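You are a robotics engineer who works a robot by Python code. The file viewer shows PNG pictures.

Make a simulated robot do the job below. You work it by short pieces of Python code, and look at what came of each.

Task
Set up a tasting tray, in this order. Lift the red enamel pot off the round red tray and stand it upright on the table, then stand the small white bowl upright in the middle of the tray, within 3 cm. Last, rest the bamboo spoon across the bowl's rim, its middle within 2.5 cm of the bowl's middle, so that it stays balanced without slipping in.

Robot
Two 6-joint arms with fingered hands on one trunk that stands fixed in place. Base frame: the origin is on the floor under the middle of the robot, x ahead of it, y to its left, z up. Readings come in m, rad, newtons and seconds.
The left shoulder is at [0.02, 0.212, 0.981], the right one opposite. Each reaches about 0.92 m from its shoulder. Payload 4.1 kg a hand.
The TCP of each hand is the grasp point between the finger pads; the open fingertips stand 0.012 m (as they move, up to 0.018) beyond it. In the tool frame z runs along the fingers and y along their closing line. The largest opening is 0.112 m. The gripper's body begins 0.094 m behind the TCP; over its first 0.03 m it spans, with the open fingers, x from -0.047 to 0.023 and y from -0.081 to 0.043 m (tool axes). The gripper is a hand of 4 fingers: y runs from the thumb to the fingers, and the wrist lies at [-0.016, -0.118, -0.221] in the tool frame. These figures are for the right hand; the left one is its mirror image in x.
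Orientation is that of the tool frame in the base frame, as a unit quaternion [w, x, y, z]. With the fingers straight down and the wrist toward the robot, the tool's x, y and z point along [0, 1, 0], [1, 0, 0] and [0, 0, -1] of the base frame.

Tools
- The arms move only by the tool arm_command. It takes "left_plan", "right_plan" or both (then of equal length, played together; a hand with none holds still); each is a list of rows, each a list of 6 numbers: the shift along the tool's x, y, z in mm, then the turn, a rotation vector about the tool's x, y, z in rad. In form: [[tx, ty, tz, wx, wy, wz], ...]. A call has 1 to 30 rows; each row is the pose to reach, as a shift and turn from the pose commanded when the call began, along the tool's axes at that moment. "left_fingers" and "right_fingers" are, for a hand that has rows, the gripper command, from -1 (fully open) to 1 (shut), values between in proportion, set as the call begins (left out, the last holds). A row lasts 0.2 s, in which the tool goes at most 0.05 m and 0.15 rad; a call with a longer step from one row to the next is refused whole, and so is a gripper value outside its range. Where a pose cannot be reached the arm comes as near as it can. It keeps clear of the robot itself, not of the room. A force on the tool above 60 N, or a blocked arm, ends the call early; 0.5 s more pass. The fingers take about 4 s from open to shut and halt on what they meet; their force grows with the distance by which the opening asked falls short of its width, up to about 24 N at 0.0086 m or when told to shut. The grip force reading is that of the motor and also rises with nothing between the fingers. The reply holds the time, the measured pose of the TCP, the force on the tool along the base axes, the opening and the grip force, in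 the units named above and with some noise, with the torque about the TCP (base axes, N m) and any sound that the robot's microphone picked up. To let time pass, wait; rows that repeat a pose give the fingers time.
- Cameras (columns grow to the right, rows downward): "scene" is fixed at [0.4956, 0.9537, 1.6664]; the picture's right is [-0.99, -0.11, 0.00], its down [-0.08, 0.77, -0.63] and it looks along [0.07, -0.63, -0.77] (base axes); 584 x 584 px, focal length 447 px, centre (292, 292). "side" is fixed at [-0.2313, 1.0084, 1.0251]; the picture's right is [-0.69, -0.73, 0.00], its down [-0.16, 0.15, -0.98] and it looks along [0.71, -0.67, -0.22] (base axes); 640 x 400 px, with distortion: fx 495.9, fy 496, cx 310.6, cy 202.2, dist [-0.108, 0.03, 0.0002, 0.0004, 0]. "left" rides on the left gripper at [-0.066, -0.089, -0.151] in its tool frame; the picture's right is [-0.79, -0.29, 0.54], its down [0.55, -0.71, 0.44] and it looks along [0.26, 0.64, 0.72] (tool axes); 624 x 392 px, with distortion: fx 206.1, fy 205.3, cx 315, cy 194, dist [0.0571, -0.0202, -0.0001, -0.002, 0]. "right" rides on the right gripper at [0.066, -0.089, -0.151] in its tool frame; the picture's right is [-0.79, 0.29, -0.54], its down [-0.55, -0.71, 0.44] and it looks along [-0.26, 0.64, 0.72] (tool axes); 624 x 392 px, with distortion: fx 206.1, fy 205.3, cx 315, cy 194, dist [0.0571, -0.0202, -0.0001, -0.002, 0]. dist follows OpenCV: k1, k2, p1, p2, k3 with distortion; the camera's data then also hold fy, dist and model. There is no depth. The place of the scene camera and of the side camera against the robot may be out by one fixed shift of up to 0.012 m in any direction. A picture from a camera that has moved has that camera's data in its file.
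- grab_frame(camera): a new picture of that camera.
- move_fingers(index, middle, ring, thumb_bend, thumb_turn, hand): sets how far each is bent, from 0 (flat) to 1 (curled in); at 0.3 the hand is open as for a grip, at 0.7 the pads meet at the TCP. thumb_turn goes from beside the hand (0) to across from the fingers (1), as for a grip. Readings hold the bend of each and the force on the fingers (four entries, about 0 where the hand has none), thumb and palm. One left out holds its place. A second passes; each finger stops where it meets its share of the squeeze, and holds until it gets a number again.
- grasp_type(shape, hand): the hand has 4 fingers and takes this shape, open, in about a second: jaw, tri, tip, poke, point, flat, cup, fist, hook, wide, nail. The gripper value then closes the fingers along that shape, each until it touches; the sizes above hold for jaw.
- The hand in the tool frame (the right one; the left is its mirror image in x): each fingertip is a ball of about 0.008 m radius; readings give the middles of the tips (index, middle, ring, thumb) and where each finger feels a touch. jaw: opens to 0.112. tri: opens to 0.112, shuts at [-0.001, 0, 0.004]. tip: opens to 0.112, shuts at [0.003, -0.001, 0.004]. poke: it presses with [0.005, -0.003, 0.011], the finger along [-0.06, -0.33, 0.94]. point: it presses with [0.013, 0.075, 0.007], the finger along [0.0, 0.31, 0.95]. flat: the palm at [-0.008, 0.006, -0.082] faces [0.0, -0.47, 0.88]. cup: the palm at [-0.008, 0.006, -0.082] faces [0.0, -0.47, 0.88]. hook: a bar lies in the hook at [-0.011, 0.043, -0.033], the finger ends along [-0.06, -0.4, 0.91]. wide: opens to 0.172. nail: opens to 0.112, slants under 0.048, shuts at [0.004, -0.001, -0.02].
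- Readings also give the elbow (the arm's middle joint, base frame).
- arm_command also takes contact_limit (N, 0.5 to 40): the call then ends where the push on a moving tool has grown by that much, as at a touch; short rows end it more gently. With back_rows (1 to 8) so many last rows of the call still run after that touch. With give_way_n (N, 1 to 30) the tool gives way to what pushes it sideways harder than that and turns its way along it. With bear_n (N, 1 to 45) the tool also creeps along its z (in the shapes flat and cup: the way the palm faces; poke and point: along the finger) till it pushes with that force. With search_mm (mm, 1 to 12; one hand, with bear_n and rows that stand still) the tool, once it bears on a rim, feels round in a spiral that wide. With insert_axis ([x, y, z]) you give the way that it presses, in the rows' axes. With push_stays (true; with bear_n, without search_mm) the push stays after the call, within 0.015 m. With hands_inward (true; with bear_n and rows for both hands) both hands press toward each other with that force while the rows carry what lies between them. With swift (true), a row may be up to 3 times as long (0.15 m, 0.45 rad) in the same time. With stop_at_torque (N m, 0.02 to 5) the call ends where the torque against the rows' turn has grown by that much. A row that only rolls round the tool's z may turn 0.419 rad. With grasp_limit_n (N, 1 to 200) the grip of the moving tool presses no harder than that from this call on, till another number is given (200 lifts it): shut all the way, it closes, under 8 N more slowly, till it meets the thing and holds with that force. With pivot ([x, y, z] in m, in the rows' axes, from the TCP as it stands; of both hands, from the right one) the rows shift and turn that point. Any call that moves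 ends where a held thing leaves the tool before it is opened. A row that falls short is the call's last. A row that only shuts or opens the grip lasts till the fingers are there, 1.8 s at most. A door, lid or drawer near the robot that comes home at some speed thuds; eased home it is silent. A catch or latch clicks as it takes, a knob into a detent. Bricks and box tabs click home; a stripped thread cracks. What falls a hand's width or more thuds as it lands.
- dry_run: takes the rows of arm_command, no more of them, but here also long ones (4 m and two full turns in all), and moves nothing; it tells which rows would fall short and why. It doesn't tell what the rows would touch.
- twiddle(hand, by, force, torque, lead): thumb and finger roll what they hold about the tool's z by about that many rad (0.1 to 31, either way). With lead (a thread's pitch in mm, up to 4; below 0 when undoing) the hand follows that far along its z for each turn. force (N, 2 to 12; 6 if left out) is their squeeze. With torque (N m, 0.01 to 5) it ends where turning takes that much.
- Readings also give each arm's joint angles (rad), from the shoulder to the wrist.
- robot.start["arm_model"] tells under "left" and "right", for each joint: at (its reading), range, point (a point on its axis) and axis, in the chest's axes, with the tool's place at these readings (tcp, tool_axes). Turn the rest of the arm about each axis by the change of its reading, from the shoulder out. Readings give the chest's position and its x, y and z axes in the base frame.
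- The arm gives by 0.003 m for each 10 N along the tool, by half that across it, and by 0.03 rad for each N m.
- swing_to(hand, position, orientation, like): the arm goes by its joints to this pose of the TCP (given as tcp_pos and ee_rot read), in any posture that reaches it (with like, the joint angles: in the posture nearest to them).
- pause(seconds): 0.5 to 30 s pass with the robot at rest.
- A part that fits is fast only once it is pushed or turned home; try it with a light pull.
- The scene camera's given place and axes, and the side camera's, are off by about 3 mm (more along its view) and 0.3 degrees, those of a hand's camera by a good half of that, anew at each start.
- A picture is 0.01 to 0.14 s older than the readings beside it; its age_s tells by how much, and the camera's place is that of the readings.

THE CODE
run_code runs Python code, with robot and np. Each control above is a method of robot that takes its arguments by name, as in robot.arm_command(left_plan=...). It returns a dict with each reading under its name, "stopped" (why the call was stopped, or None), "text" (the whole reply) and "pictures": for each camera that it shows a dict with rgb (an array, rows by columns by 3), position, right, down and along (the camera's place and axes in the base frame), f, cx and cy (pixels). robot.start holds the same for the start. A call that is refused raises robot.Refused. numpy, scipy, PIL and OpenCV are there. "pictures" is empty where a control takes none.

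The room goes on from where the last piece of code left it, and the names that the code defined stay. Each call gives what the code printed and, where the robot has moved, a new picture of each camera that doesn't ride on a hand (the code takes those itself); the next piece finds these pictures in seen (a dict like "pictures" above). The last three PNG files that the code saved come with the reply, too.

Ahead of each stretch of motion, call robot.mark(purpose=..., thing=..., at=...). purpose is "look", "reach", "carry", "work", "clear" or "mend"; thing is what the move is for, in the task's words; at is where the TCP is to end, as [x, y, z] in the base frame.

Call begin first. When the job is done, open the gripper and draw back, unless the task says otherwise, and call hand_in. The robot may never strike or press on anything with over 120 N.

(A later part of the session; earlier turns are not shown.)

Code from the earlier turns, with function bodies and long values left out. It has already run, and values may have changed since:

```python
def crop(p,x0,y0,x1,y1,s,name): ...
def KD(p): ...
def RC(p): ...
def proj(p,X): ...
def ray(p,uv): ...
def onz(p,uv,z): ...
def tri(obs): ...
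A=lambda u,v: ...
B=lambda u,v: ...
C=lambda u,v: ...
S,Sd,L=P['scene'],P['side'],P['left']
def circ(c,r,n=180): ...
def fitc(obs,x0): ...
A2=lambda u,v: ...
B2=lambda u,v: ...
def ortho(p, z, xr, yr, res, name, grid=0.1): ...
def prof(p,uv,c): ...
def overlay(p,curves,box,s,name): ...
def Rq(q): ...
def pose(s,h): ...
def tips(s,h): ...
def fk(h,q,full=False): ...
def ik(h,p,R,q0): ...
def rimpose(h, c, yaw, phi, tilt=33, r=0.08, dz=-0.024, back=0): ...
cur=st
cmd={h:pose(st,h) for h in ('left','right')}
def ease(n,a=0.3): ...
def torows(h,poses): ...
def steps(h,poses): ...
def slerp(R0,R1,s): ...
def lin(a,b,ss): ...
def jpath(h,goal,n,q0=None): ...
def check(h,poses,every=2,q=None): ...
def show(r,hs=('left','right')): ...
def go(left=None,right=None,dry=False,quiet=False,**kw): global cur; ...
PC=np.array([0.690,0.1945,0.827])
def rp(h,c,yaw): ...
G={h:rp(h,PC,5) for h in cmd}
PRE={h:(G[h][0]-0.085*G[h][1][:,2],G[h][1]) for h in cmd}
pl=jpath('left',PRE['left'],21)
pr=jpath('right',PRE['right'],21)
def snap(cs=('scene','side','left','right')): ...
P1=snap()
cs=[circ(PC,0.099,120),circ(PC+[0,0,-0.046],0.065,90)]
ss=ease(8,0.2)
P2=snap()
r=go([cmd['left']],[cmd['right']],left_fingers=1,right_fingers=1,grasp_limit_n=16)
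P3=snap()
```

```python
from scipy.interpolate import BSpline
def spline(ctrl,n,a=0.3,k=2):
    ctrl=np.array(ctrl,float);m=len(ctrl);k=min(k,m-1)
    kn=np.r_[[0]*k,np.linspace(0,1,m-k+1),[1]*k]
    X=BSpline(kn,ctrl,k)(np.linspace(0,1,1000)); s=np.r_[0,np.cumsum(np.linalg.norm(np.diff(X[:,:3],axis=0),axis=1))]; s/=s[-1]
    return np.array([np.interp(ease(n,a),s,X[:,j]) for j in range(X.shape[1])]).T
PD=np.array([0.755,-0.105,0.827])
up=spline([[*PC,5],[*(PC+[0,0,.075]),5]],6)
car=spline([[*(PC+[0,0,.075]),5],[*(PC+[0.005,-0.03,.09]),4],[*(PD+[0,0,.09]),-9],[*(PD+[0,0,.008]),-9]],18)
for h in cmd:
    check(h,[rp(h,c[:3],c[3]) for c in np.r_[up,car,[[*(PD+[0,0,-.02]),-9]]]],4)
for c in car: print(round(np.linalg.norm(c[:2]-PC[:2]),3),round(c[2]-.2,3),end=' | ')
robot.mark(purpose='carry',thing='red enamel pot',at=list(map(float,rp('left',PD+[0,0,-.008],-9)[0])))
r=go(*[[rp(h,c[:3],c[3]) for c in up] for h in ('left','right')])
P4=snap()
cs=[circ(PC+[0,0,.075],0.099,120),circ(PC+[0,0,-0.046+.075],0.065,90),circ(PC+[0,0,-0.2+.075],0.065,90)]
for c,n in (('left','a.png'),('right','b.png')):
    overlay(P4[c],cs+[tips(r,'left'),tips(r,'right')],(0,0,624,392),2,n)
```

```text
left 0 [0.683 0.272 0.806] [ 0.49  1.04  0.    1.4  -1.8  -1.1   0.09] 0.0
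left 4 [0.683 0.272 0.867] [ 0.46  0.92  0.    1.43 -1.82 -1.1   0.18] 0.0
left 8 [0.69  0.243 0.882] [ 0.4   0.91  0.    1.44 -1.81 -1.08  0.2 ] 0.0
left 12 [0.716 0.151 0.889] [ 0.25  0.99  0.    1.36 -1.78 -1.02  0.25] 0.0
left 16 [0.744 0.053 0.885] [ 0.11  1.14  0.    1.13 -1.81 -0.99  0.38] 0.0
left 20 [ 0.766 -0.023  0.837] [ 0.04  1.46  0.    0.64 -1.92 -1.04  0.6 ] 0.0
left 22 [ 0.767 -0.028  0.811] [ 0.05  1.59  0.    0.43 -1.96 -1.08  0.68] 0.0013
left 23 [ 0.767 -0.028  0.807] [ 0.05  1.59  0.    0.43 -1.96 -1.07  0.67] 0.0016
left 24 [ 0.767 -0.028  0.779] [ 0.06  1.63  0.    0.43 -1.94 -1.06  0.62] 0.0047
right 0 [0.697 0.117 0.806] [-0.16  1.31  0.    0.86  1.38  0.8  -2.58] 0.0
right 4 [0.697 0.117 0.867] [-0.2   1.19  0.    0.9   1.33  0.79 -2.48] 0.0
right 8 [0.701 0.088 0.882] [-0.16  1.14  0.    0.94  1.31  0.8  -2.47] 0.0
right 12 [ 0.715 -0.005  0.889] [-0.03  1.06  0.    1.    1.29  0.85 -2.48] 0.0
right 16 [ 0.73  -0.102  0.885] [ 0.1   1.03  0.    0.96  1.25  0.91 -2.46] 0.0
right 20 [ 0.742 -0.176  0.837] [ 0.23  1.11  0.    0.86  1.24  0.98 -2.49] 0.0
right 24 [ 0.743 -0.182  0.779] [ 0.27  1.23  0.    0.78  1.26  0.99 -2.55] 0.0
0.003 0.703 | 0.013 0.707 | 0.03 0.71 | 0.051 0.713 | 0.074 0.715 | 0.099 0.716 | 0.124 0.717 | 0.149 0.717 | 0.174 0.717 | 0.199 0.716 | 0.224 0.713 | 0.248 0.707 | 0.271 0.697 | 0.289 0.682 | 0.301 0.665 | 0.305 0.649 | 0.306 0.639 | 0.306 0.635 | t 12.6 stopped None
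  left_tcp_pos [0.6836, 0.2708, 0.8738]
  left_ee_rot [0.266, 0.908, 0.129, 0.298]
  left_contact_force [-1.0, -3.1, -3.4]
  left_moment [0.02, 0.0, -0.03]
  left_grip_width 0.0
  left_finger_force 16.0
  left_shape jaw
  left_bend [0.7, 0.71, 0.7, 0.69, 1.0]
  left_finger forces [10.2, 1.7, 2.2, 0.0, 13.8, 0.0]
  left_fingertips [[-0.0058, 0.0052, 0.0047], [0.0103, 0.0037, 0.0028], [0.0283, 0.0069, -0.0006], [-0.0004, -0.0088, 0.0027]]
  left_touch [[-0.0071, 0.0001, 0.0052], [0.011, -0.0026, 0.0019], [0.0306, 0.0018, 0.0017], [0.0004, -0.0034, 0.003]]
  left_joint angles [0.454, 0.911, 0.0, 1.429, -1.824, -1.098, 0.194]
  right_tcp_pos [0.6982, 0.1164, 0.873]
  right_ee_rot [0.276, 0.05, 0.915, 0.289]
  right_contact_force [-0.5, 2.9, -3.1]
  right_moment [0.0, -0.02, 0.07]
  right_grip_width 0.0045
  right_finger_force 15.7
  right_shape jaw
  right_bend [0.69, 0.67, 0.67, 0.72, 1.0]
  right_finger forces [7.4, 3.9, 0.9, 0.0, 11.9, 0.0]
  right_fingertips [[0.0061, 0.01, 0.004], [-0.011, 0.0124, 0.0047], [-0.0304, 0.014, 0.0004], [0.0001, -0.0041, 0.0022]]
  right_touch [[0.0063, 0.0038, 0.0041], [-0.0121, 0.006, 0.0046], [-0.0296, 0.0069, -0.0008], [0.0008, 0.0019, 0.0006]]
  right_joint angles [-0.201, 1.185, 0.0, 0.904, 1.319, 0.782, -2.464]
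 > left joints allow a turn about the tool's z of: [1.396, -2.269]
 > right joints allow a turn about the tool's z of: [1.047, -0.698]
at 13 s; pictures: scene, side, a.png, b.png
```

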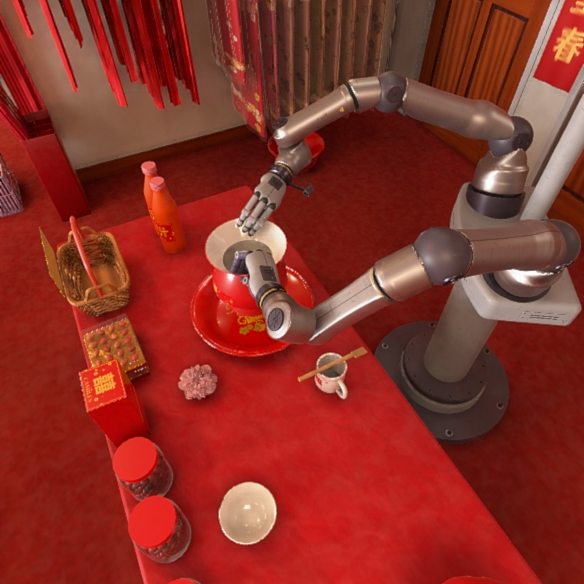

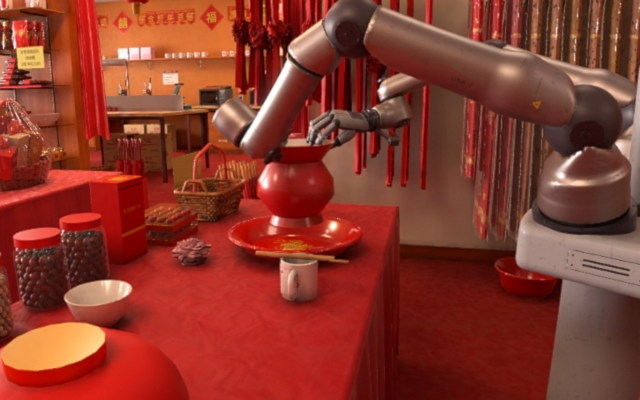

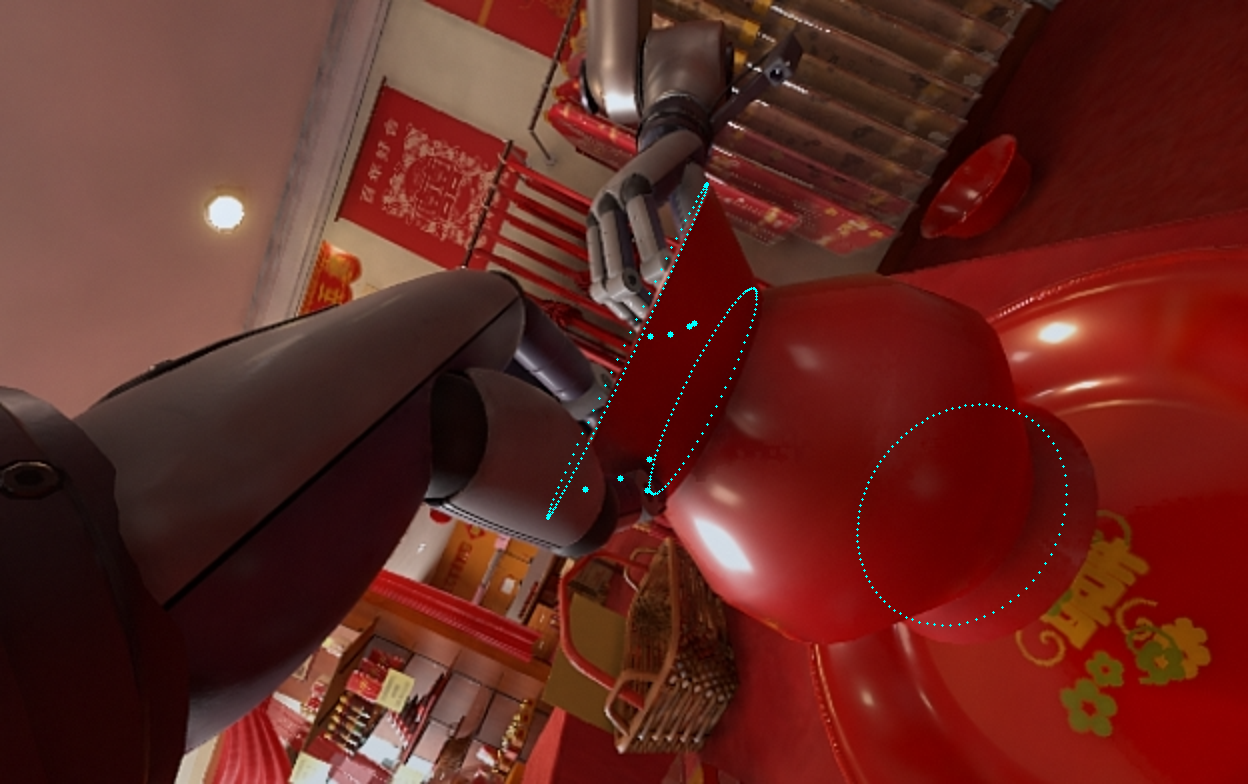

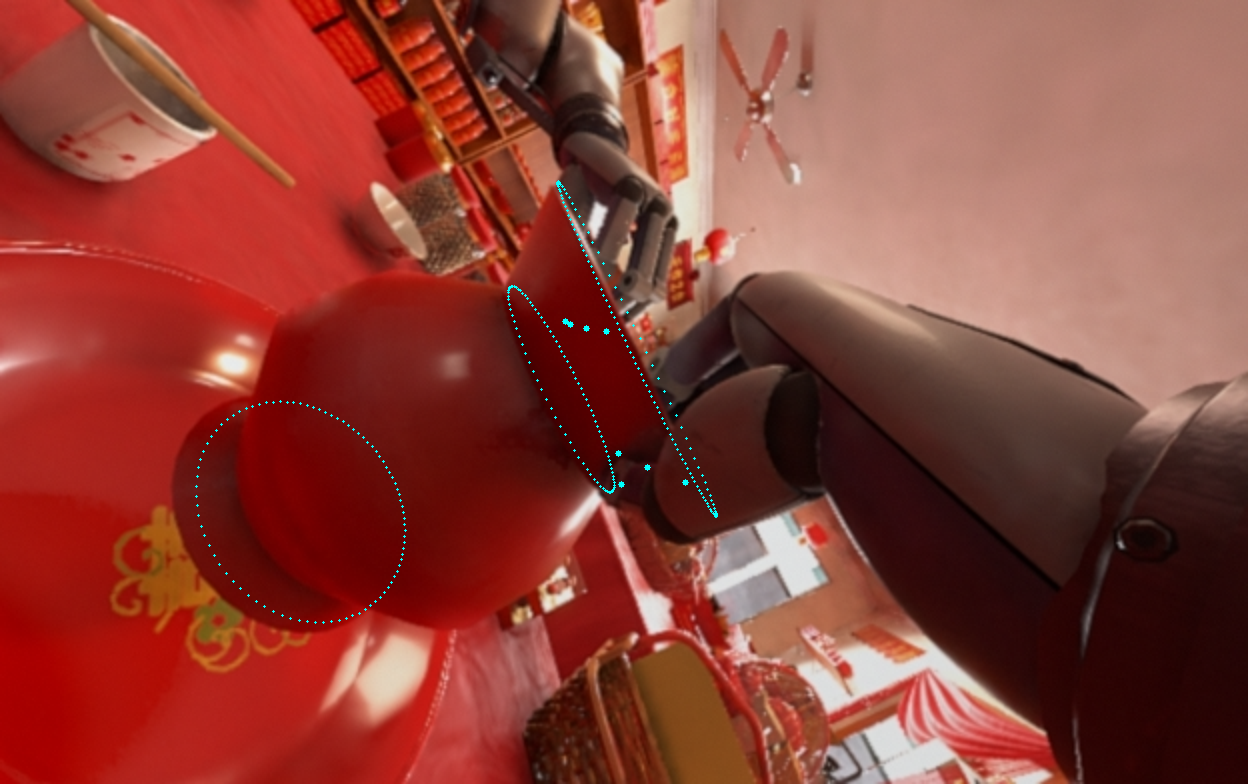

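```python
PD=np.array([0.750,-0.103,0.827]);YD=-4
car=spline([[*(PC+[0,0,.075]),5],[*(PC+[0.005,-0.03,.09]),4.5],[*(PD+[0,0,.095]),YD],[*(PD+[0,0,.008]),YD]],18)
ok=True
for h in cmd:
    q=check(h,[rp(h,c[:3],c[3]) for c in np.r_[car,[[*(PD+[0,0,-.02]),YD]]]],6); ok&=q[3]>0.55
if ok:
    r=go(*[[rp(h,c[:3],c[3]) for c in car] for h in ('left','right')])
    if not r['stopped']:
        zs=np.linspace(.008,-.016,9)[1:]
        r=go(*[[rp(h,PD+[0,0,z],YD) for z in zs] for h in ('left','right')],contact_limit=2.5)
    P5=snap()
    crop(P5['left'],0,0,624,392,2,'a.png');crop(P5['right'],0,0,624,392,2,'b.png')
```

```text
left 0 [0.684 0.269 0.875] [ 0.45  0.91  0.    1.43 -1.82 -1.1   0.19] 0.0
left 6 [0.712 0.15  0.89 ] [ 0.24  0.95  0.    1.44 -1.71 -0.98  0.18] 0.0
left 12 [0.747 0.007 0.871] [ 0.03  1.16  0.    1.19 -1.67 -0.89  0.27] 0.0
left 18 [ 0.755 -0.025  0.779] [ 0.03  1.4   0.    0.99 -1.66 -0.9   0.23] 0.0
right 0 [0.697 0.114 0.875] [-0.2   1.18  0.    0.91  1.32  0.79 -2.46] 0.0
right 6 [ 0.716 -0.005  0.89 ] [-0.03  1.08  0.    0.94  1.25  0.89 -2.44] 0.0
right 12 [ 0.739 -0.148  0.871] [ 0.18  1.1   0.    0.78  1.16  1.05 -2.37] 0.0
right 18 [ 0.745 -0.181  0.779] [ 0.27  1.3   0.    0.6   1.17  1.11 -2.43] 0.0
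t 16.6 stopped None
  left_tcp_pos [0.7561, -0.0276, 0.8065]
  left_ee_rot [0.289, 0.914, 0.058, 0.28]
  left_contact_force [1.4, -3.0, -2.7]
  left_moment [0.03, 0.0, 0.01]
  left_grip_width 0.0
  left_finger_force 16.2
  left_shape jaw
  left_bend [0.7, 0.72, 0.7, 0.69, 1.0]
  left_finger forces [10.5, 2.6, 2.2, 0.0, 14.7, 0.1]
  left_fingertips [[-0.0058, 0.0052, 0.0047], [0.0114, 0.0039, 0.0028], [0.0284, 0.0068, 0.0009], [-0.0004, -0.0102, 0.003]]
  left_touch [[-0.0074, 0.0007, 0.0046], [0.0108, -0.0014, 0.003], [0.0293, 0.0013, 0.0022], [0.0002, -0.0043, 0.0034]]
  left_joint angles [0.012, 1.339, 0.0, 1.042, -1.648, -0.888, 0.243]
  right_tcp_pos [0.7474, -0.181, 0.8058]
  right_ee_rot [0.297, 0.119, 0.908, 0.269]
  right_contact_force [-0.2, 3.1, -3.4]
  right_moment [0.02, 0.0, 0.01]
  right_grip_width 0.0045
  right_finger_force 15.8
  right_shape jaw
  right_bend [0.7, 0.68, 0.67, 0.71, 1.0]
  right_finger forces [7.2, 3.5, 0.9, 0.1, 11.1, 0.0]
  right_fingertips [[0.007, 0.0088, 0.0041], [-0.0106, 0.0112, 0.0044], [-0.0303, 0.0131, -0.0004], [0.0004, -0.0052, 0.0016]]
  right_touch [[0.0067, 0.0044, 0.004], [-0.0122, 0.0058, 0.0037], [-0.0296, 0.0067, 0.0008], [0.0017, 0.0009, 0.0005]]
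  right_joint angles [0.258, 1.251, 0.0, 0.623, 1.157, 1.108, -2.396]
 > left joints allow a turn about the tool's z of: [0.175, -3.316]
 > right joints allow a turn about the tool's z of: [1.571, -0.349]
t 18.2 stopped stopped in row 5 (right hand): the force on the tool changed by as much as was asked; the commanded pose now lies on the row's line, as far along as the tool got
  left_tcp_pos [0.756, -0.0254, 0.7962]
  left_ee_rot [0.288, 0.914, 0.058, 0.279]
  left_contact_force [-0.3, -0.4, -3.0]
  left_moment [0.0, -0.03, -0.05]
  left_grip_width 0.0
  left_finger_force 15.8
  left_shape jaw
  left_bend [0.7, 0.72, 0.7, 0.69, 1.0]
  left_finger forces [10.2, 2.6, 2.3, 0.1, 15.3, 0.0]
  left_fingertips [[-0.0058, 0.0052, 0.0047], [0.0114, 0.0039, 0.0028], [0.0284, 0.0068, 0.0009], [-0.0004, -0.0102, 0.003]]
  left_touch [[-0.0069, 0.0003, 0.0053], [0.0106, -0.0025, 0.0019], [0.0308, 0.0018, 0.0011], [0.001, -0.0041, 0.0032]]
  left_joint angles [0.017, 1.361, 0.0, 1.026, -1.646, -0.892, 0.236]
  right_tcp_pos [0.7456, -0.1805, 0.7955]
  right_ee_rot [0.299, 0.12, 0.908, 0.269]
  right_contact_force [-1.3, 0.9, -2.4]
  right_moment [0.0, -0.03, 0.08]
  right_grip_width 0.0045
  right_finger_force 16.3
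  right_shape jaw
  right_bend [0.7, 0.68, 0.67, 0.71, 1.0]
  right_finger forces [6.9, 3.2, 1.2, 0.1, 11.9, 0.0]
  right_fingertips [[0.007, 0.0088, 0.0041], [-0.0106, 0.0112, 0.0044], [-0.0303, 0.0131, -0.0004], [0.0004, -0.0052, 0.0016]]
  right_touch [[0.0062, 0.0044, 0.0037], [-0.0121, 0.0052, 0.0041], [-0.0301, 0.0074, -0.0002], [0.0011, 0.0009, 0.0016]]
  right_joint angles [0.264, 1.267, 0.0, 0.62, 1.162, 1.107, -2.412]
 > left joints allow a turn about the tool's z of: [0.175, -3.316]
 > right joints allow a turn about the tool's z of: [1.571, -0.349]
 > stopped in row 5 (right hand): the force on the tool changed by as much as was asked; the commanded pose now lies on the row's line, as far along as the tool got
at 18 s; pictures: scene, side, a.png, b.png
```

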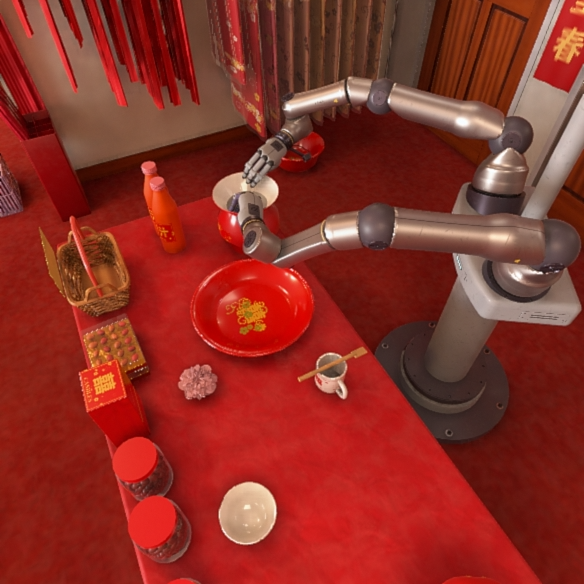

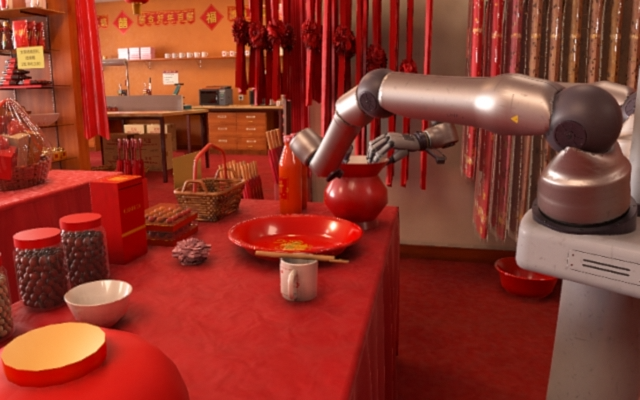

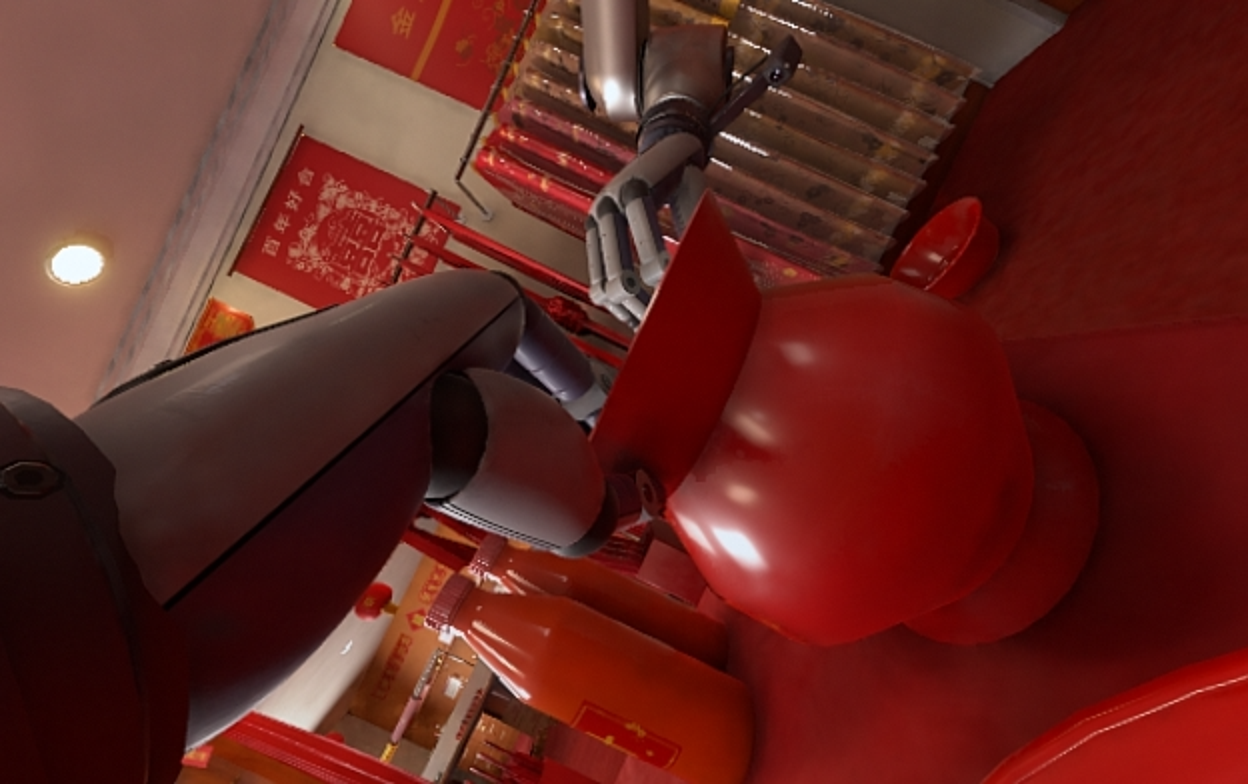

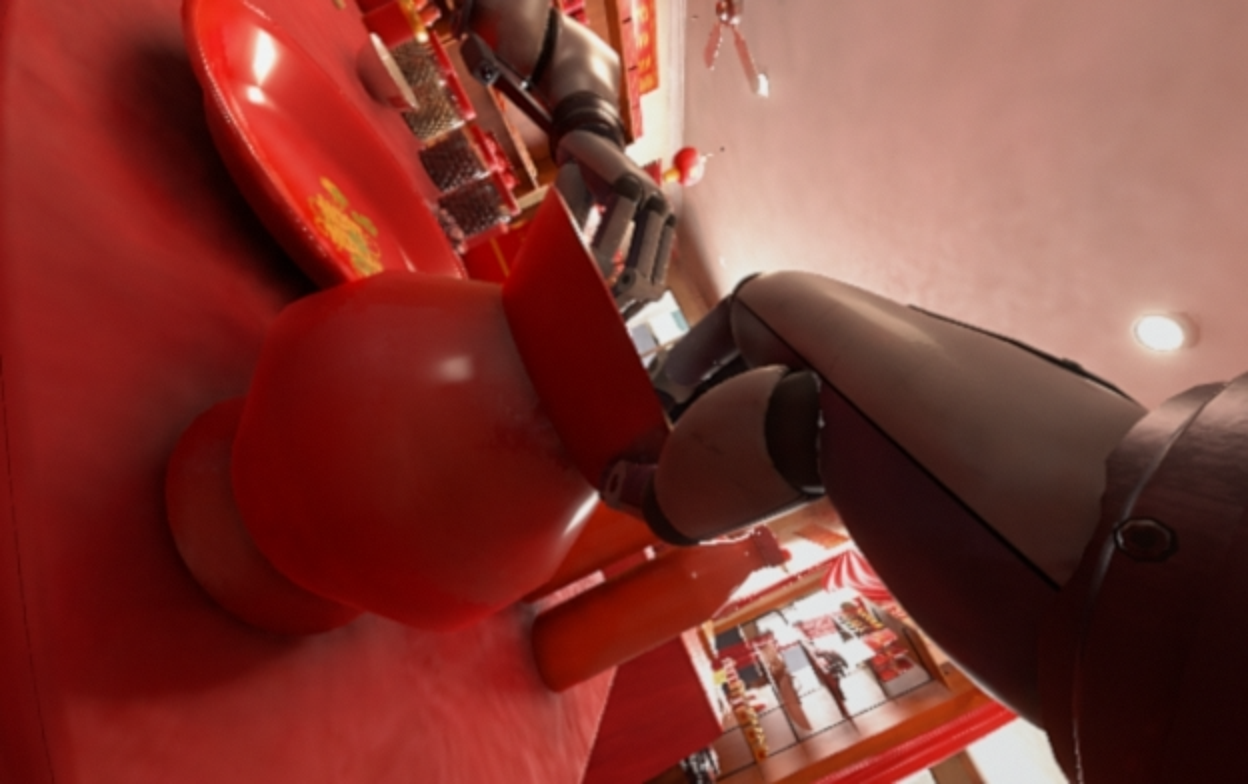

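```python
for h in cmd: cmd[h]=rp(h,PD+[0,0,-.003],YD)
r=go(*[[rp(h,PD+[0,0,z],YD) for z in (-.0048,-.0063)] for h in ('left','right')])
fz=r['left_contact_force'][2]+r['right_contact_force'][2];print(fz)
if fz>-2.5:
    robot.mark(purpose='clear',thing='red enamel pot',at=list(map(float,cmd['left'][0]-0.09*cmd['left'][1][:,2])))
    r=go([cmd['left']],[cmd['right']],left_fingers=0.2,right_fingers=0.2)
P5=snap()
crop(P5['scene'],180,250,330,370,7,'a.png');crop(P5['side'],215,190,375,275,7,'b.png');crop(P5['right'],0,0,624,392,2,'c.png')
```

```text
t 18.8 stopped None
  left_tcp_pos [0.755, -0.0273, 0.7958]
  left_ee_rot [0.29, 0.913, 0.057, 0.28]
  left_contact_force [-1.5, -3.1, 1.5]
  left_moment [0.0, -0.03, -0.04]
  left_grip_width 0.0
  left_finger_force 16.2
  left_shape jaw
  left_bend [0.7, 0.72, 0.7, 0.69, 1.0]
  left_finger forces [11.2, 3.2, 3.5, 0.1, 14.1, 0.0]
  left_fingertips [[-0.0058, 0.0052, 0.0047], [0.0114, 0.0039, 0.0028], [0.0284, 0.0068, 0.0009], [-0.0007, -0.0085, 0.0028]]
  left_touch [[-0.0072, -0.0006, 0.0039], [0.0105, -0.0029, 0.0015], [0.0305, 0.0021, 0.0018], [0.0017, -0.0044, 0.0037]]
  left_joint angles [0.017, 1.363, 0.0, 1.026, -1.646, -0.895, 0.232]
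  right_tcp_pos [0.7448, -0.1809, 0.795]
  right_ee_rot [0.299, 0.119, 0.907, 0.271]
  right_contact_force [-1.5, 2.8, 1.1]
  right_moment [0.01, -0.04, 0.07]
  right_grip_width 0.0045
  right_finger_force 16.6
  right_shape jaw
  right_bend [0.7, 0.68, 0.67, 0.71, 1.0]
  right_finger forces [8.1, 4.1, 1.5, 0.0, 10.9, 0.0]
  right_fingertips [[0.007, 0.0088, 0.0041], [-0.0106, 0.0112, 0.0044], [-0.0303, 0.0131, -0.0004], [0.0004, -0.0052, 0.0016]]
  right_touch [[0.006, 0.0045, 0.0043], [-0.0127, 0.0062, 0.0043], [-0.0296, 0.0067, 0.0004], [0.0014, 0.0012, 0.001]]
  right_joint angles [0.265, 1.269, 0.0, 0.623, 1.168, 1.108, -2.421]
 > left joints allow a turn about the tool's z of: [0.175, -3.316]
 > right joints allow a turn about the tool's z of: [1.571, -0.349]
2.6
t 21.2 stopped None
  left_tcp_pos [0.755, -0.0276, 0.7961]
  left_ee_rot [0.289, 0.914, 0.059, 0.279]
  left_contact_force [0.1, 0.1, 0.3]
  left_mean force [-0.4, -0.2, -0.36]
  left_moment [0.01, 0.02, -0.02]
  left_grip_width 0.0445
  left_finger_force 0.1
  left_shape jaw
  left_bend [0.54, 0.54, 0.54, 0.54, 1.0]
  left_finger forces [0.0, 0.0, 0.0, 0.1, 0.0, 0.0]
  left_fingertips [[-0.0096, 0.0309, 0.0052], [0.0111, 0.0302, 0.004], [0.0319, 0.031, -0.0003], [-0.0002, -0.0323, 0.0027]]
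  left_joint angles [0.017, 1.36, 0.0, 1.031, -1.644, -0.89, 0.23]
  right_tcp_pos [0.7447, -0.1809, 0.7955]
  right_ee_rot [0.299, 0.121, 0.907, 0.269]
  right_contact_force [0.4, 0.5, -0.5]
  right_mean force [-0.16, 0.27, -0.27]
  right_moment [-0.01, -0.02, 0.02]
  right_grip_width 0.0465
  right_finger_force 0.0
  right_shape jaw
  right_bend [0.55, 0.54, 0.54, 0.52, 1.0]
  right_finger forces [0.0, 0.0, 0.1, 0.0, 0.1, 0.0]
  right_fingertips [[0.0089, 0.0292, 0.004], [-0.0106, 0.0299, 0.004], [-0.0308, 0.0312, 0.0011], [-0.0008, -0.0307, 0.0035]]
  right_joint angles [0.265, 1.264, 0.0, 0.632, 1.168, 1.103, -2.421]
 > left joints allow a turn about the tool's z of: [0.175, -3.316]
 > right joints allow a turn about the tool's z of: [1.571, -0.349]
at 21 s; pictures: scene, side, a.png, b.png, c.png
```

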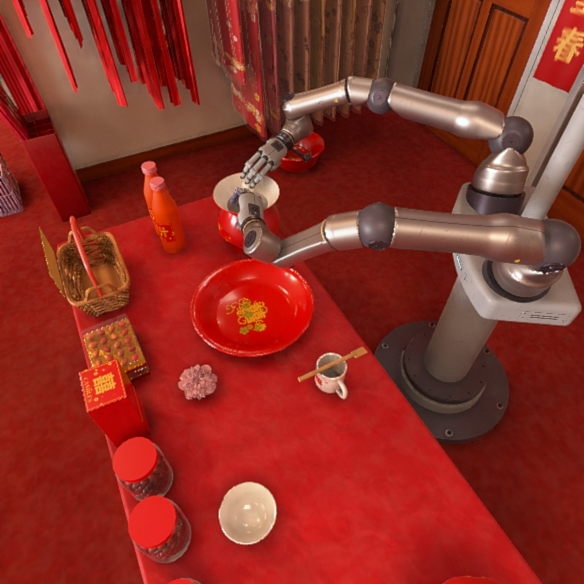

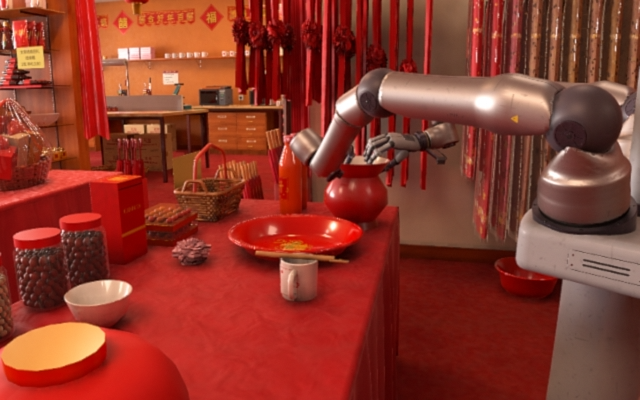

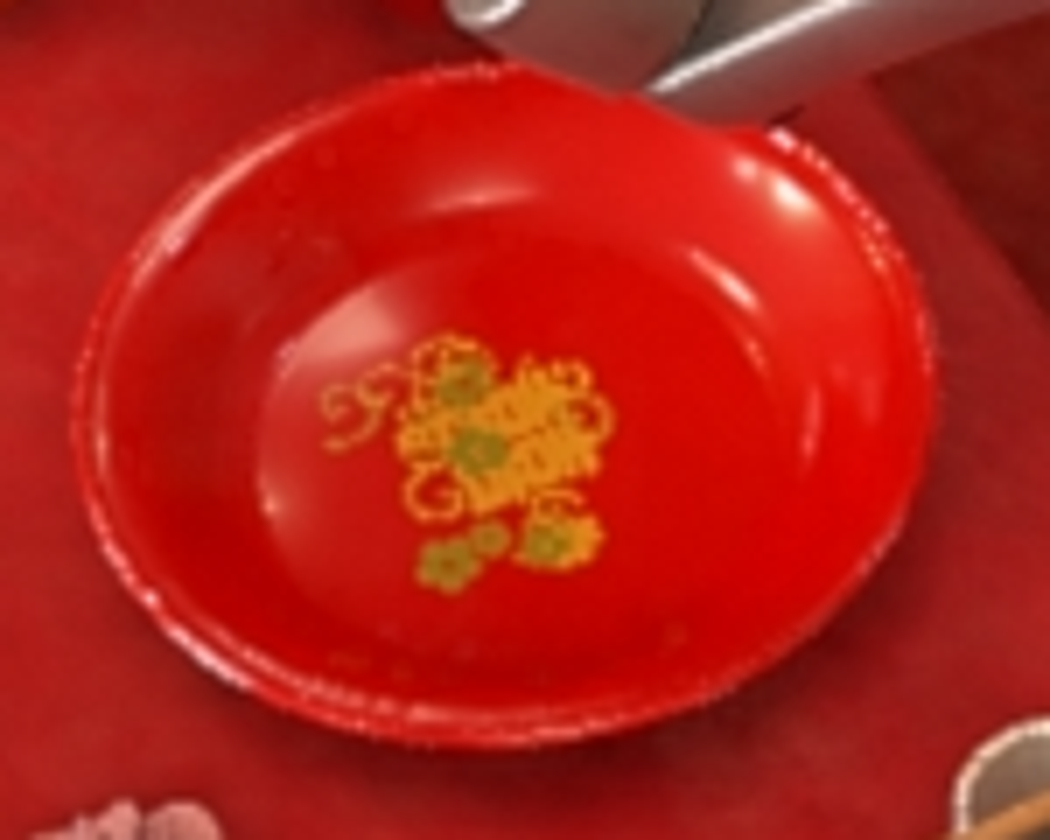

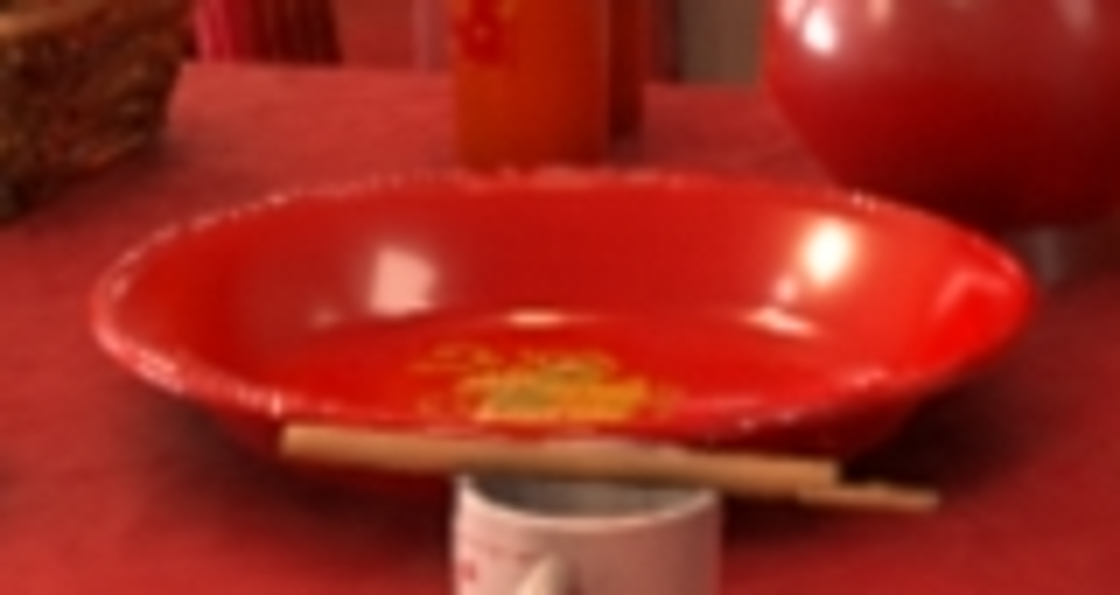

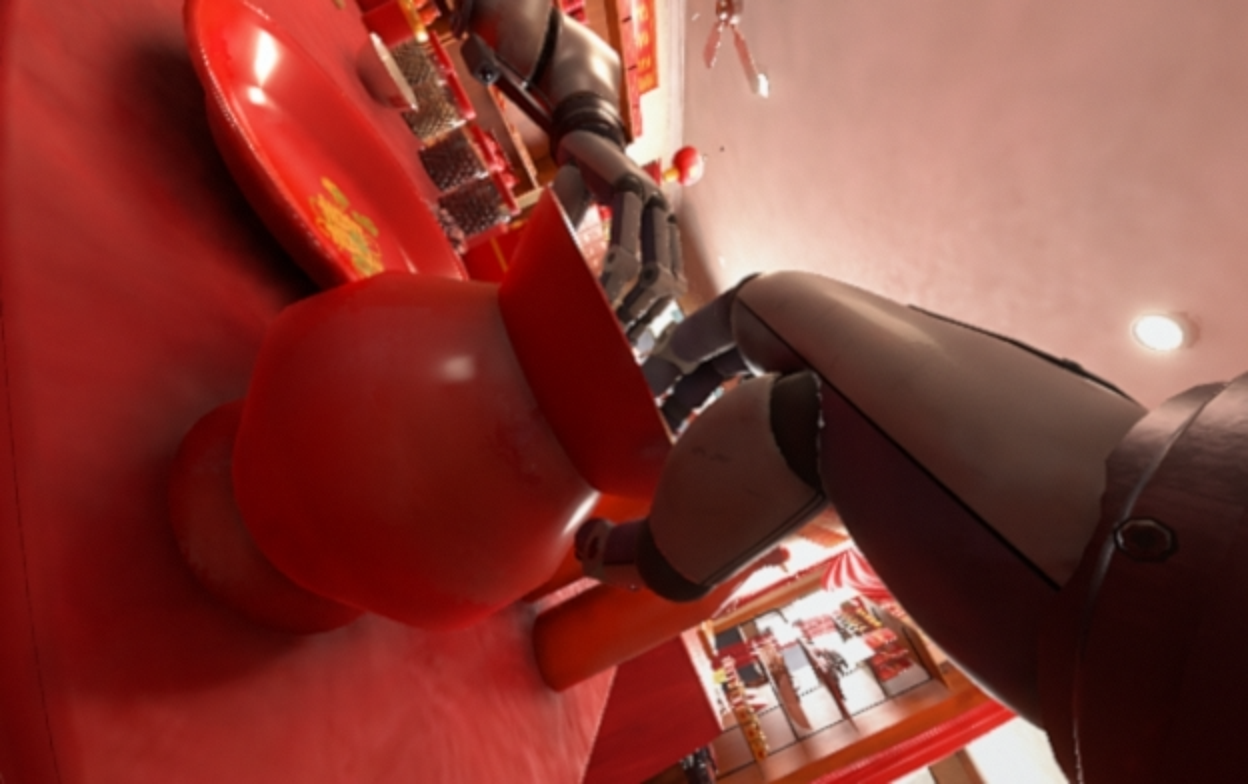

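```python
A3=lambda u,v:np.array([180+u/7,250+v/7]); B3=lambda u,v:np.array([215+u/7,190+v/7])
tray=fitc([(P5['scene'],[A3(*q) for q in [(71,425),(940,385),(490,750),(480,62),(250,135),(130,262),(140,605),(300,715),(720,698),(880,560),(870,205)]]),(P5['side'],[B3(*q) for q in [(90,310),(1037,293),(560,168),(280,190),(860,192),(170,392),(930,392),(740,437)]]),(L,[C(*q) for q in [(1025,195),(1060,120),(1130,62),(1070,275),(1150,315),(1240,335)]])],[.689,.195,.67,.17]);print('tray',tray)
print('lantern top',tri([(Sd,np.array([54,345])),(L,C(374,621))]))
print('jars',tri([(S,np.array([135,459])),(Sd,np.array([80,217])),(L,C(709,139))]),tri([(S,np.array([152,521])),(Sd,np.array([37,233])),(L,C(635,201))]))
print('bowl from right cam',tri([(S,np.array([247.6,513.4])),(P4['right'],C(399,221))]),tri([(S,np.array([247.6,513.4])),(P1['right'],C(430,238))]))
def bowlpose(c,az,phi=18,tilt=26,r=0.0505,dz=-0.021,lat=0.003):
    az,phi,tilt=np.radians([az,phi,tilt])
    i=np.array([np.cos(az),np.sin(az),0]);f=np.array([-i[1],i[0],0]);u=np.array([0,0,1.])
    y=i*np.cos(tilt)+u*np.sin(tilt); z0=i*np.sin(tilt)-u*np.cos(tilt)
    z=z0*np.cos(phi)+f*np.sin(phi); R=np.c_[np.cross(y,z),y,z]
    return np.array(c[:3])-i*r+u*dz-f*lat,R
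BC=np.array([0.6096,0.7333,0.681]);TC=np.array([*tray[0][:2],0.686])
for c,azs in ((BC,(-20,0,20,40)),(TC,(-50,-30,-10,10))):
    for az in azs:
        for dz in (0,.1):
            p,R=bowlpose(c+[0,0,dz],az);q,e=ik('left',p,R,cur['left_joint angles']);pts=fk('left',q,True)[2]
            print(az,dz,q.round(2),round(e,4),'elbow',pts[3].round(2),'w',pts[5].round(2),pts[6].round(2),'cam',(p+R@[-.066,-.089,-.151]).round(2))
```

```text
tray (array([0.6891, 0.1961, 0.673 , 0.1743]), np.float64(0.7177238129217297))
lantern top (array([0.1856, 0.9136, 0.818 ]), [array([0.7, 0.5]), array([-0.3, -0.2])])
jars (array([0.8405, 0.6796, 0.7673]), [array([ 0. , -1.1]), array([-0.8, -0.1]), array([-0. ,  0.6])]) (array([0.7724, 0.7852, 0.7662]), [array([ 0.2, -1.2]), array([-0.9,  0.1]), array([-0.1,  0.3])])
bowl from right cam (array([0.6082, 0.7356, 0.6753]), [array([1.1, 0.2]), array([0.6, 0.7])]) (array([0.6087, 0.7354, 0.6742]), [array([0.9, 0.2]), array([0.4, 0.5])])
-20 0 [ 1.08  1.43  0.    0.44 -1.89 -0.92  0.81] 0.001 elbow [0.2  0.53 0.88] w [0.35 0.77 0.8 ] [0.42 0.76 0.77] cam [0.4  0.69 0.73]
-20 0.1 [ 1.04  1.08  0.    0.91 -1.79 -0.86  0.67] 0.0 elbow [0.19 0.54 1.01] w [0.35 0.77 0.9 ] [0.42 0.76 0.87] cam [0.4  0.69 0.83]
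0 0 [ 0.91  1.09  0.    1.29 -0.86 -0.65 -0.09] 0.0 elbow [0.23 0.52 1.02] w [0.36 0.68 0.8 ] [0.42 0.69 0.77] cam [0.43 0.62 0.73]
0 0.1 [ 0.87  0.87  0.    1.44 -0.89 -0.58 -0.01] 0.0 elbow [0.22 0.51 1.1 ] w [0.36 0.68 0.9 ] [0.42 0.69 0.87] cam [0.43 0.62 0.83]
20 0 [ 0.73  1.07  0.    1.35 -0.03 -0.63 -0.58] 0.0 elbow [0.27 0.48 1.04] w [0.39 0.59 0.8 ] [0.44 0.63 0.77] cam [0.47 0.56 0.73]
20 0.1 [ 0.69  0.84  0.    1.46  0.06 -0.52 -0.64] 0.0 elbow [0.25 0.47 1.12] w [0.39 0.59 0.9 ] [0.44 0.63 0.87] cam [0.47 0.56 0.83]
40 0 [ 0.61  1.12  0.    1.16  0.69 -0.69 -1.01] 0.0 elbow [0.31 0.44 1.03] w [0.45 0.53 0.8 ] [0.49 0.58 0.77] cam [0.54 0.53 0.73]
40 0.1 [ 0.57  0.9   0.    1.27  0.85 -0.63 -1.18] 0.0 elbow [0.29 0.44 1.11] w [0.45 0.53 0.9 ] [0.49 0.58 0.87] cam [0.54 0.53 0.83]
-50 0 [ 0.31  1.1   0.    1.78 -0.89 -0.79 -0.42] 0.0 elbow [0.35 0.36 1.07] w [0.48 0.35 0.81] [0.54 0.32 0.78] cam [0.48 0.27 0.74]
-50 0.1 [ 0.25  0.88  0.    1.9  -0.91 -0.7  -0.31] 0.0 elbow [0.32 0.36 1.15] w [0.48 0.35 0.91] [0.54 0.32 0.88] cam [0.48 0.27 0.84]
-30 0 [ 0.13  1.12  0.    1.9  -0.22 -0.96 -0.67] 0.0 elbow [0.37 0.3  1.09] w [0.44 0.27 0.81] [0.51 0.26 0.78] cam [0.47 0.19 0.74]
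-30 0.1 [ 0.05  0.88  0.    2.   -0.15 -0.82 -0.65] 0.0 elbow [0.33 0.3  1.17] w [0.44 0.27 0.91] [0.51 0.26 0.88] cam [0.47 0.19 0.84]
-10 0 [-0.06  1.19  0.    1.83  0.33 -1.08 -0.73] 0.0 elbow [0.38 0.23 1.09] w [0.43 0.18 0.81] [0.5  0.19 0.78] cam [0.49 0.12 0.74]
-10 0.1 [-0.14  0.94  0.    1.92  0.45 -0.95 -0.81] 0.0 elbow [0.34 0.24 1.17] w [0.43 0.18 0.91] [0.5  0.19 0.88] cam [0.49 0.12 0.84]
10 0 [-0.21  1.28  0.    1.59  0.84 -1.12 -0.84] 0.0 elbow [0.38 0.17 1.07] w [0.45 0.1  0.81] [0.51 0.13 0.78] cam [0.53 0.05 0.74]
10 0.1 [-0.27  1.05  0.    1.69  0.96 -1.05 -0.98] 0.0 elbow [0.35 0.18 1.16] w [0.45 0.1  0.91] [0.51 0.13 0.88] cam [0.53 0.05 0.84]
at 21 s; pictures: none, as the robot has not moved
```

```python
def back(ps,d,up=0): return (ps[0]-d*ps[1][:,2]+[0,0,up],ps[1])
def curve(h,vias,goal,n,a=0.3,r0=0.0,r1=1.0):
    X=spline([cmd[h][0],*vias,goal[0]],n,a); ss=np.clip((ease(n,a)-r0)/(r1-r0),0,1)
    return [(x,slerp(cmd[h][1],goal[1],s)) for x,s in zip(X,ss)]
ss=ease(5)
r=go(lin(cmd['left'],back(cmd['left'],.09),ss),lin(cmd['right'],back(cmd['right'],.09),ss),quiet=True);print(r['stopped'])
GB=bowlpose(BC,5);PB=back(GB,.07)
pl=curve('left',[np.array([.66,.15,.92]),np.array([.575,.62,.89])],PB,24,a=.25)
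pr=lin(cmd['right'],(np.array([.58,-.32,.92]),cmd['right'][1]),np.r_[ease(10),np.ones(14)])
print(steps('left',pl),steps('right',pr));check('left',pl);check('right',pr,12)
rr=go(pl,pr,dry=True)
```

```text
None
(np.float64(0.0397), 0.0814) (np.float64(0.021), 0.0)
left 0 [0.705 0.024 0.856] [ 0.05  1.06  0.    1.47 -1.56 -0.91  0.06] 0.0
left 2 [0.694 0.058 0.871] [ 0.08  0.96  0.    1.61 -1.47 -0.88 -0.01] 0.0
left 4 [0.675 0.121 0.89 ] [ 0.14  0.82  0.    1.79 -1.34 -0.86 -0.1 ] 0.0
left 6 [0.656 0.197 0.902] [ 0.23  0.69  0.    1.92 -1.25 -0.85 -0.14] 0.0
left 8 [0.639 0.274 0.907] [ 0.33  0.6   0.    1.99 -1.18 -0.83 -0.15] 0.0
left 10 [0.624 0.352 0.907] [ 0.44  0.55  0.    2.01 -1.14 -0.82 -0.14] 0.0
left 12 [0.609 0.43  0.901] [ 0.55  0.53  0.    1.98 -1.1  -0.79 -0.11] 0.0
left 14 [0.593 0.506 0.884] [ 0.64  0.54  0.    1.93 -1.05 -0.76 -0.09] 0.0
left 16 [0.576 0.577 0.854] [ 0.73  0.6   0.    1.85 -0.96 -0.73 -0.11] 0.0
left 18 [0.558 0.639 0.808] [ 0.79  0.69  0.    1.76 -0.83 -0.71 -0.16] 0.0
left 20 [0.542 0.681 0.757] [ 0.83  0.79  0.    1.68 -0.68 -0.69 -0.24] 0.0
left 22 [0.533 0.7   0.724] [ 0.84  0.86  0.    1.62 -0.57 -0.69 -0.3 ] 0.0
left 23 [0.532 0.702 0.72 ] [ 0.84  0.87  0.    1.61 -0.56 -0.68 -0.3 ] 0.0
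right 0 [ 0.687 -0.221  0.856] [ 0.32  0.98  0.    1.01  1.2   1.12 -2.55] 0.0
right 12 [ 0.58 -0.32  0.92] [ 0.52  0.68  0.    1.3   1.14  1.28 -2.61] 0.0
right 23 [ 0.58 -0.32  0.92] [ 0.52  0.68  0.    1.3   1.14  1.28 -2.61] 0.0
every row is in reach
left fingertips at the last pose, as now bent (base frame): [[0.563, 0.697, 0.727], [0.559, 0.716, 0.733], [0.554, 0.733, 0.742], [0.505, 0.7, 0.704]]
right fingertips at the last pose, as now bent (base frame): [[0.578, -0.292, 0.929], [0.594, -0.298, 0.939], [0.608, -0.306, 0.951], [0.581, -0.345, 0.901]]
at 23 s; pictures: scene, side
```

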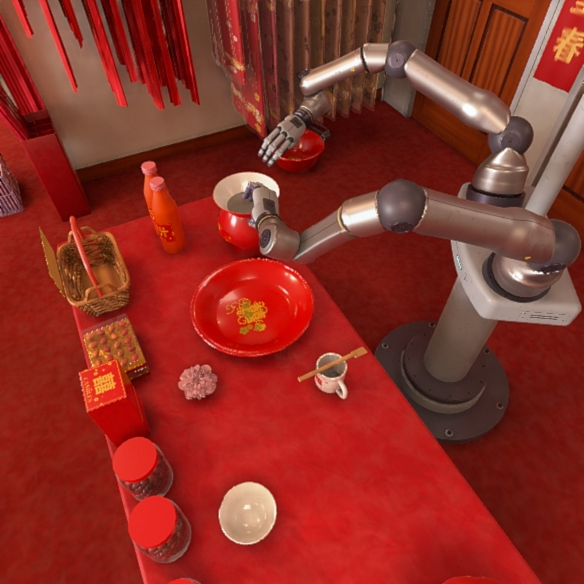

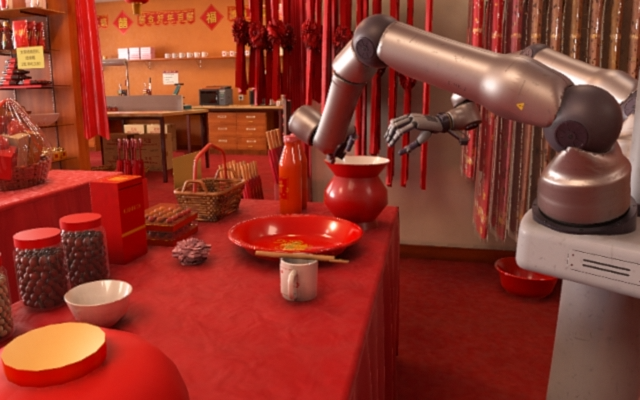

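```python
robot.mark(purpose='reach',thing='small white bowl',at=list(map(float,GB[0])))
r=go(pl,pr)
P6=snap()
cs=[circ(BC,0.0585,120),circ(BC+[0,0,-.021],0.0525,60),circ(BC+[0,0,-.06],0.028,40)]
overlay(P6['left'],cs+[tips(r,'left')],(0,0,624,392),2,'a.png')
overlay(P6['left'],cs+[tips(r,'left')],(280,170,440,310),7,'b.png')
```

```text
t 27.9 stopped None
  left_tcp_pos [0.5311, 0.703, 0.7207]
  left_ee_rot [0.039, 0.625, 0.732, 0.268]
  left_contact_force [0.0, -0.7, 0.9]
  left_moment [0.0, -0.02, -0.01]
  left_grip_width 0.0446
  left_finger_force 0.1
  left_shape jaw
  left_bend [0.54, 0.54, 0.54, 0.53, 1.0]
  left_finger forces [0.1, 0.0, 0.0, 0.1, 0.1, 0.0]
  left_fingertips [[-0.0096, 0.0309, 0.0052], [0.0111, 0.0302, 0.004], [0.0319, 0.031, -0.0003], [-0.0002, -0.0323, 0.0027]]
  left_joint angles [0.846, 0.873, 0.0, 1.607, -0.572, -0.686, -0.297]
  right_tcp_pos [0.5801, -0.3207, 0.9217]
  right_ee_rot [0.299, 0.121, 0.907, 0.269]
  right_contact_force [0.4, -0.4, -0.5]
  right_moment [-0.03, 0.02, 0.0]
  right_grip_width 0.0469
  right_finger_force 0.1
  right_shape jaw
  right_bend [0.55, 0.54, 0.54, 0.52, 1.0]
  right_finger forces [0.0, 0.0, 0.0, 0.0, 0.0, 0.0]
  right_fingertips [[0.0089, 0.0292, 0.004], [-0.0106, 0.0299, 0.004], [-0.0308, 0.0312, 0.0011], [-0.0008, -0.0307, 0.0035]]
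  right_joint angles [0.518, 0.682, 0.0, 1.302, 1.147, 1.285, -2.611]
 > left joints allow a turn about the tool's z of: [1.396, -2.793]
 > right joints allow a turn about the tool's z of: [1.92, -0.873]
at 28 s; pictures: scene, side, a.png, b.png
```

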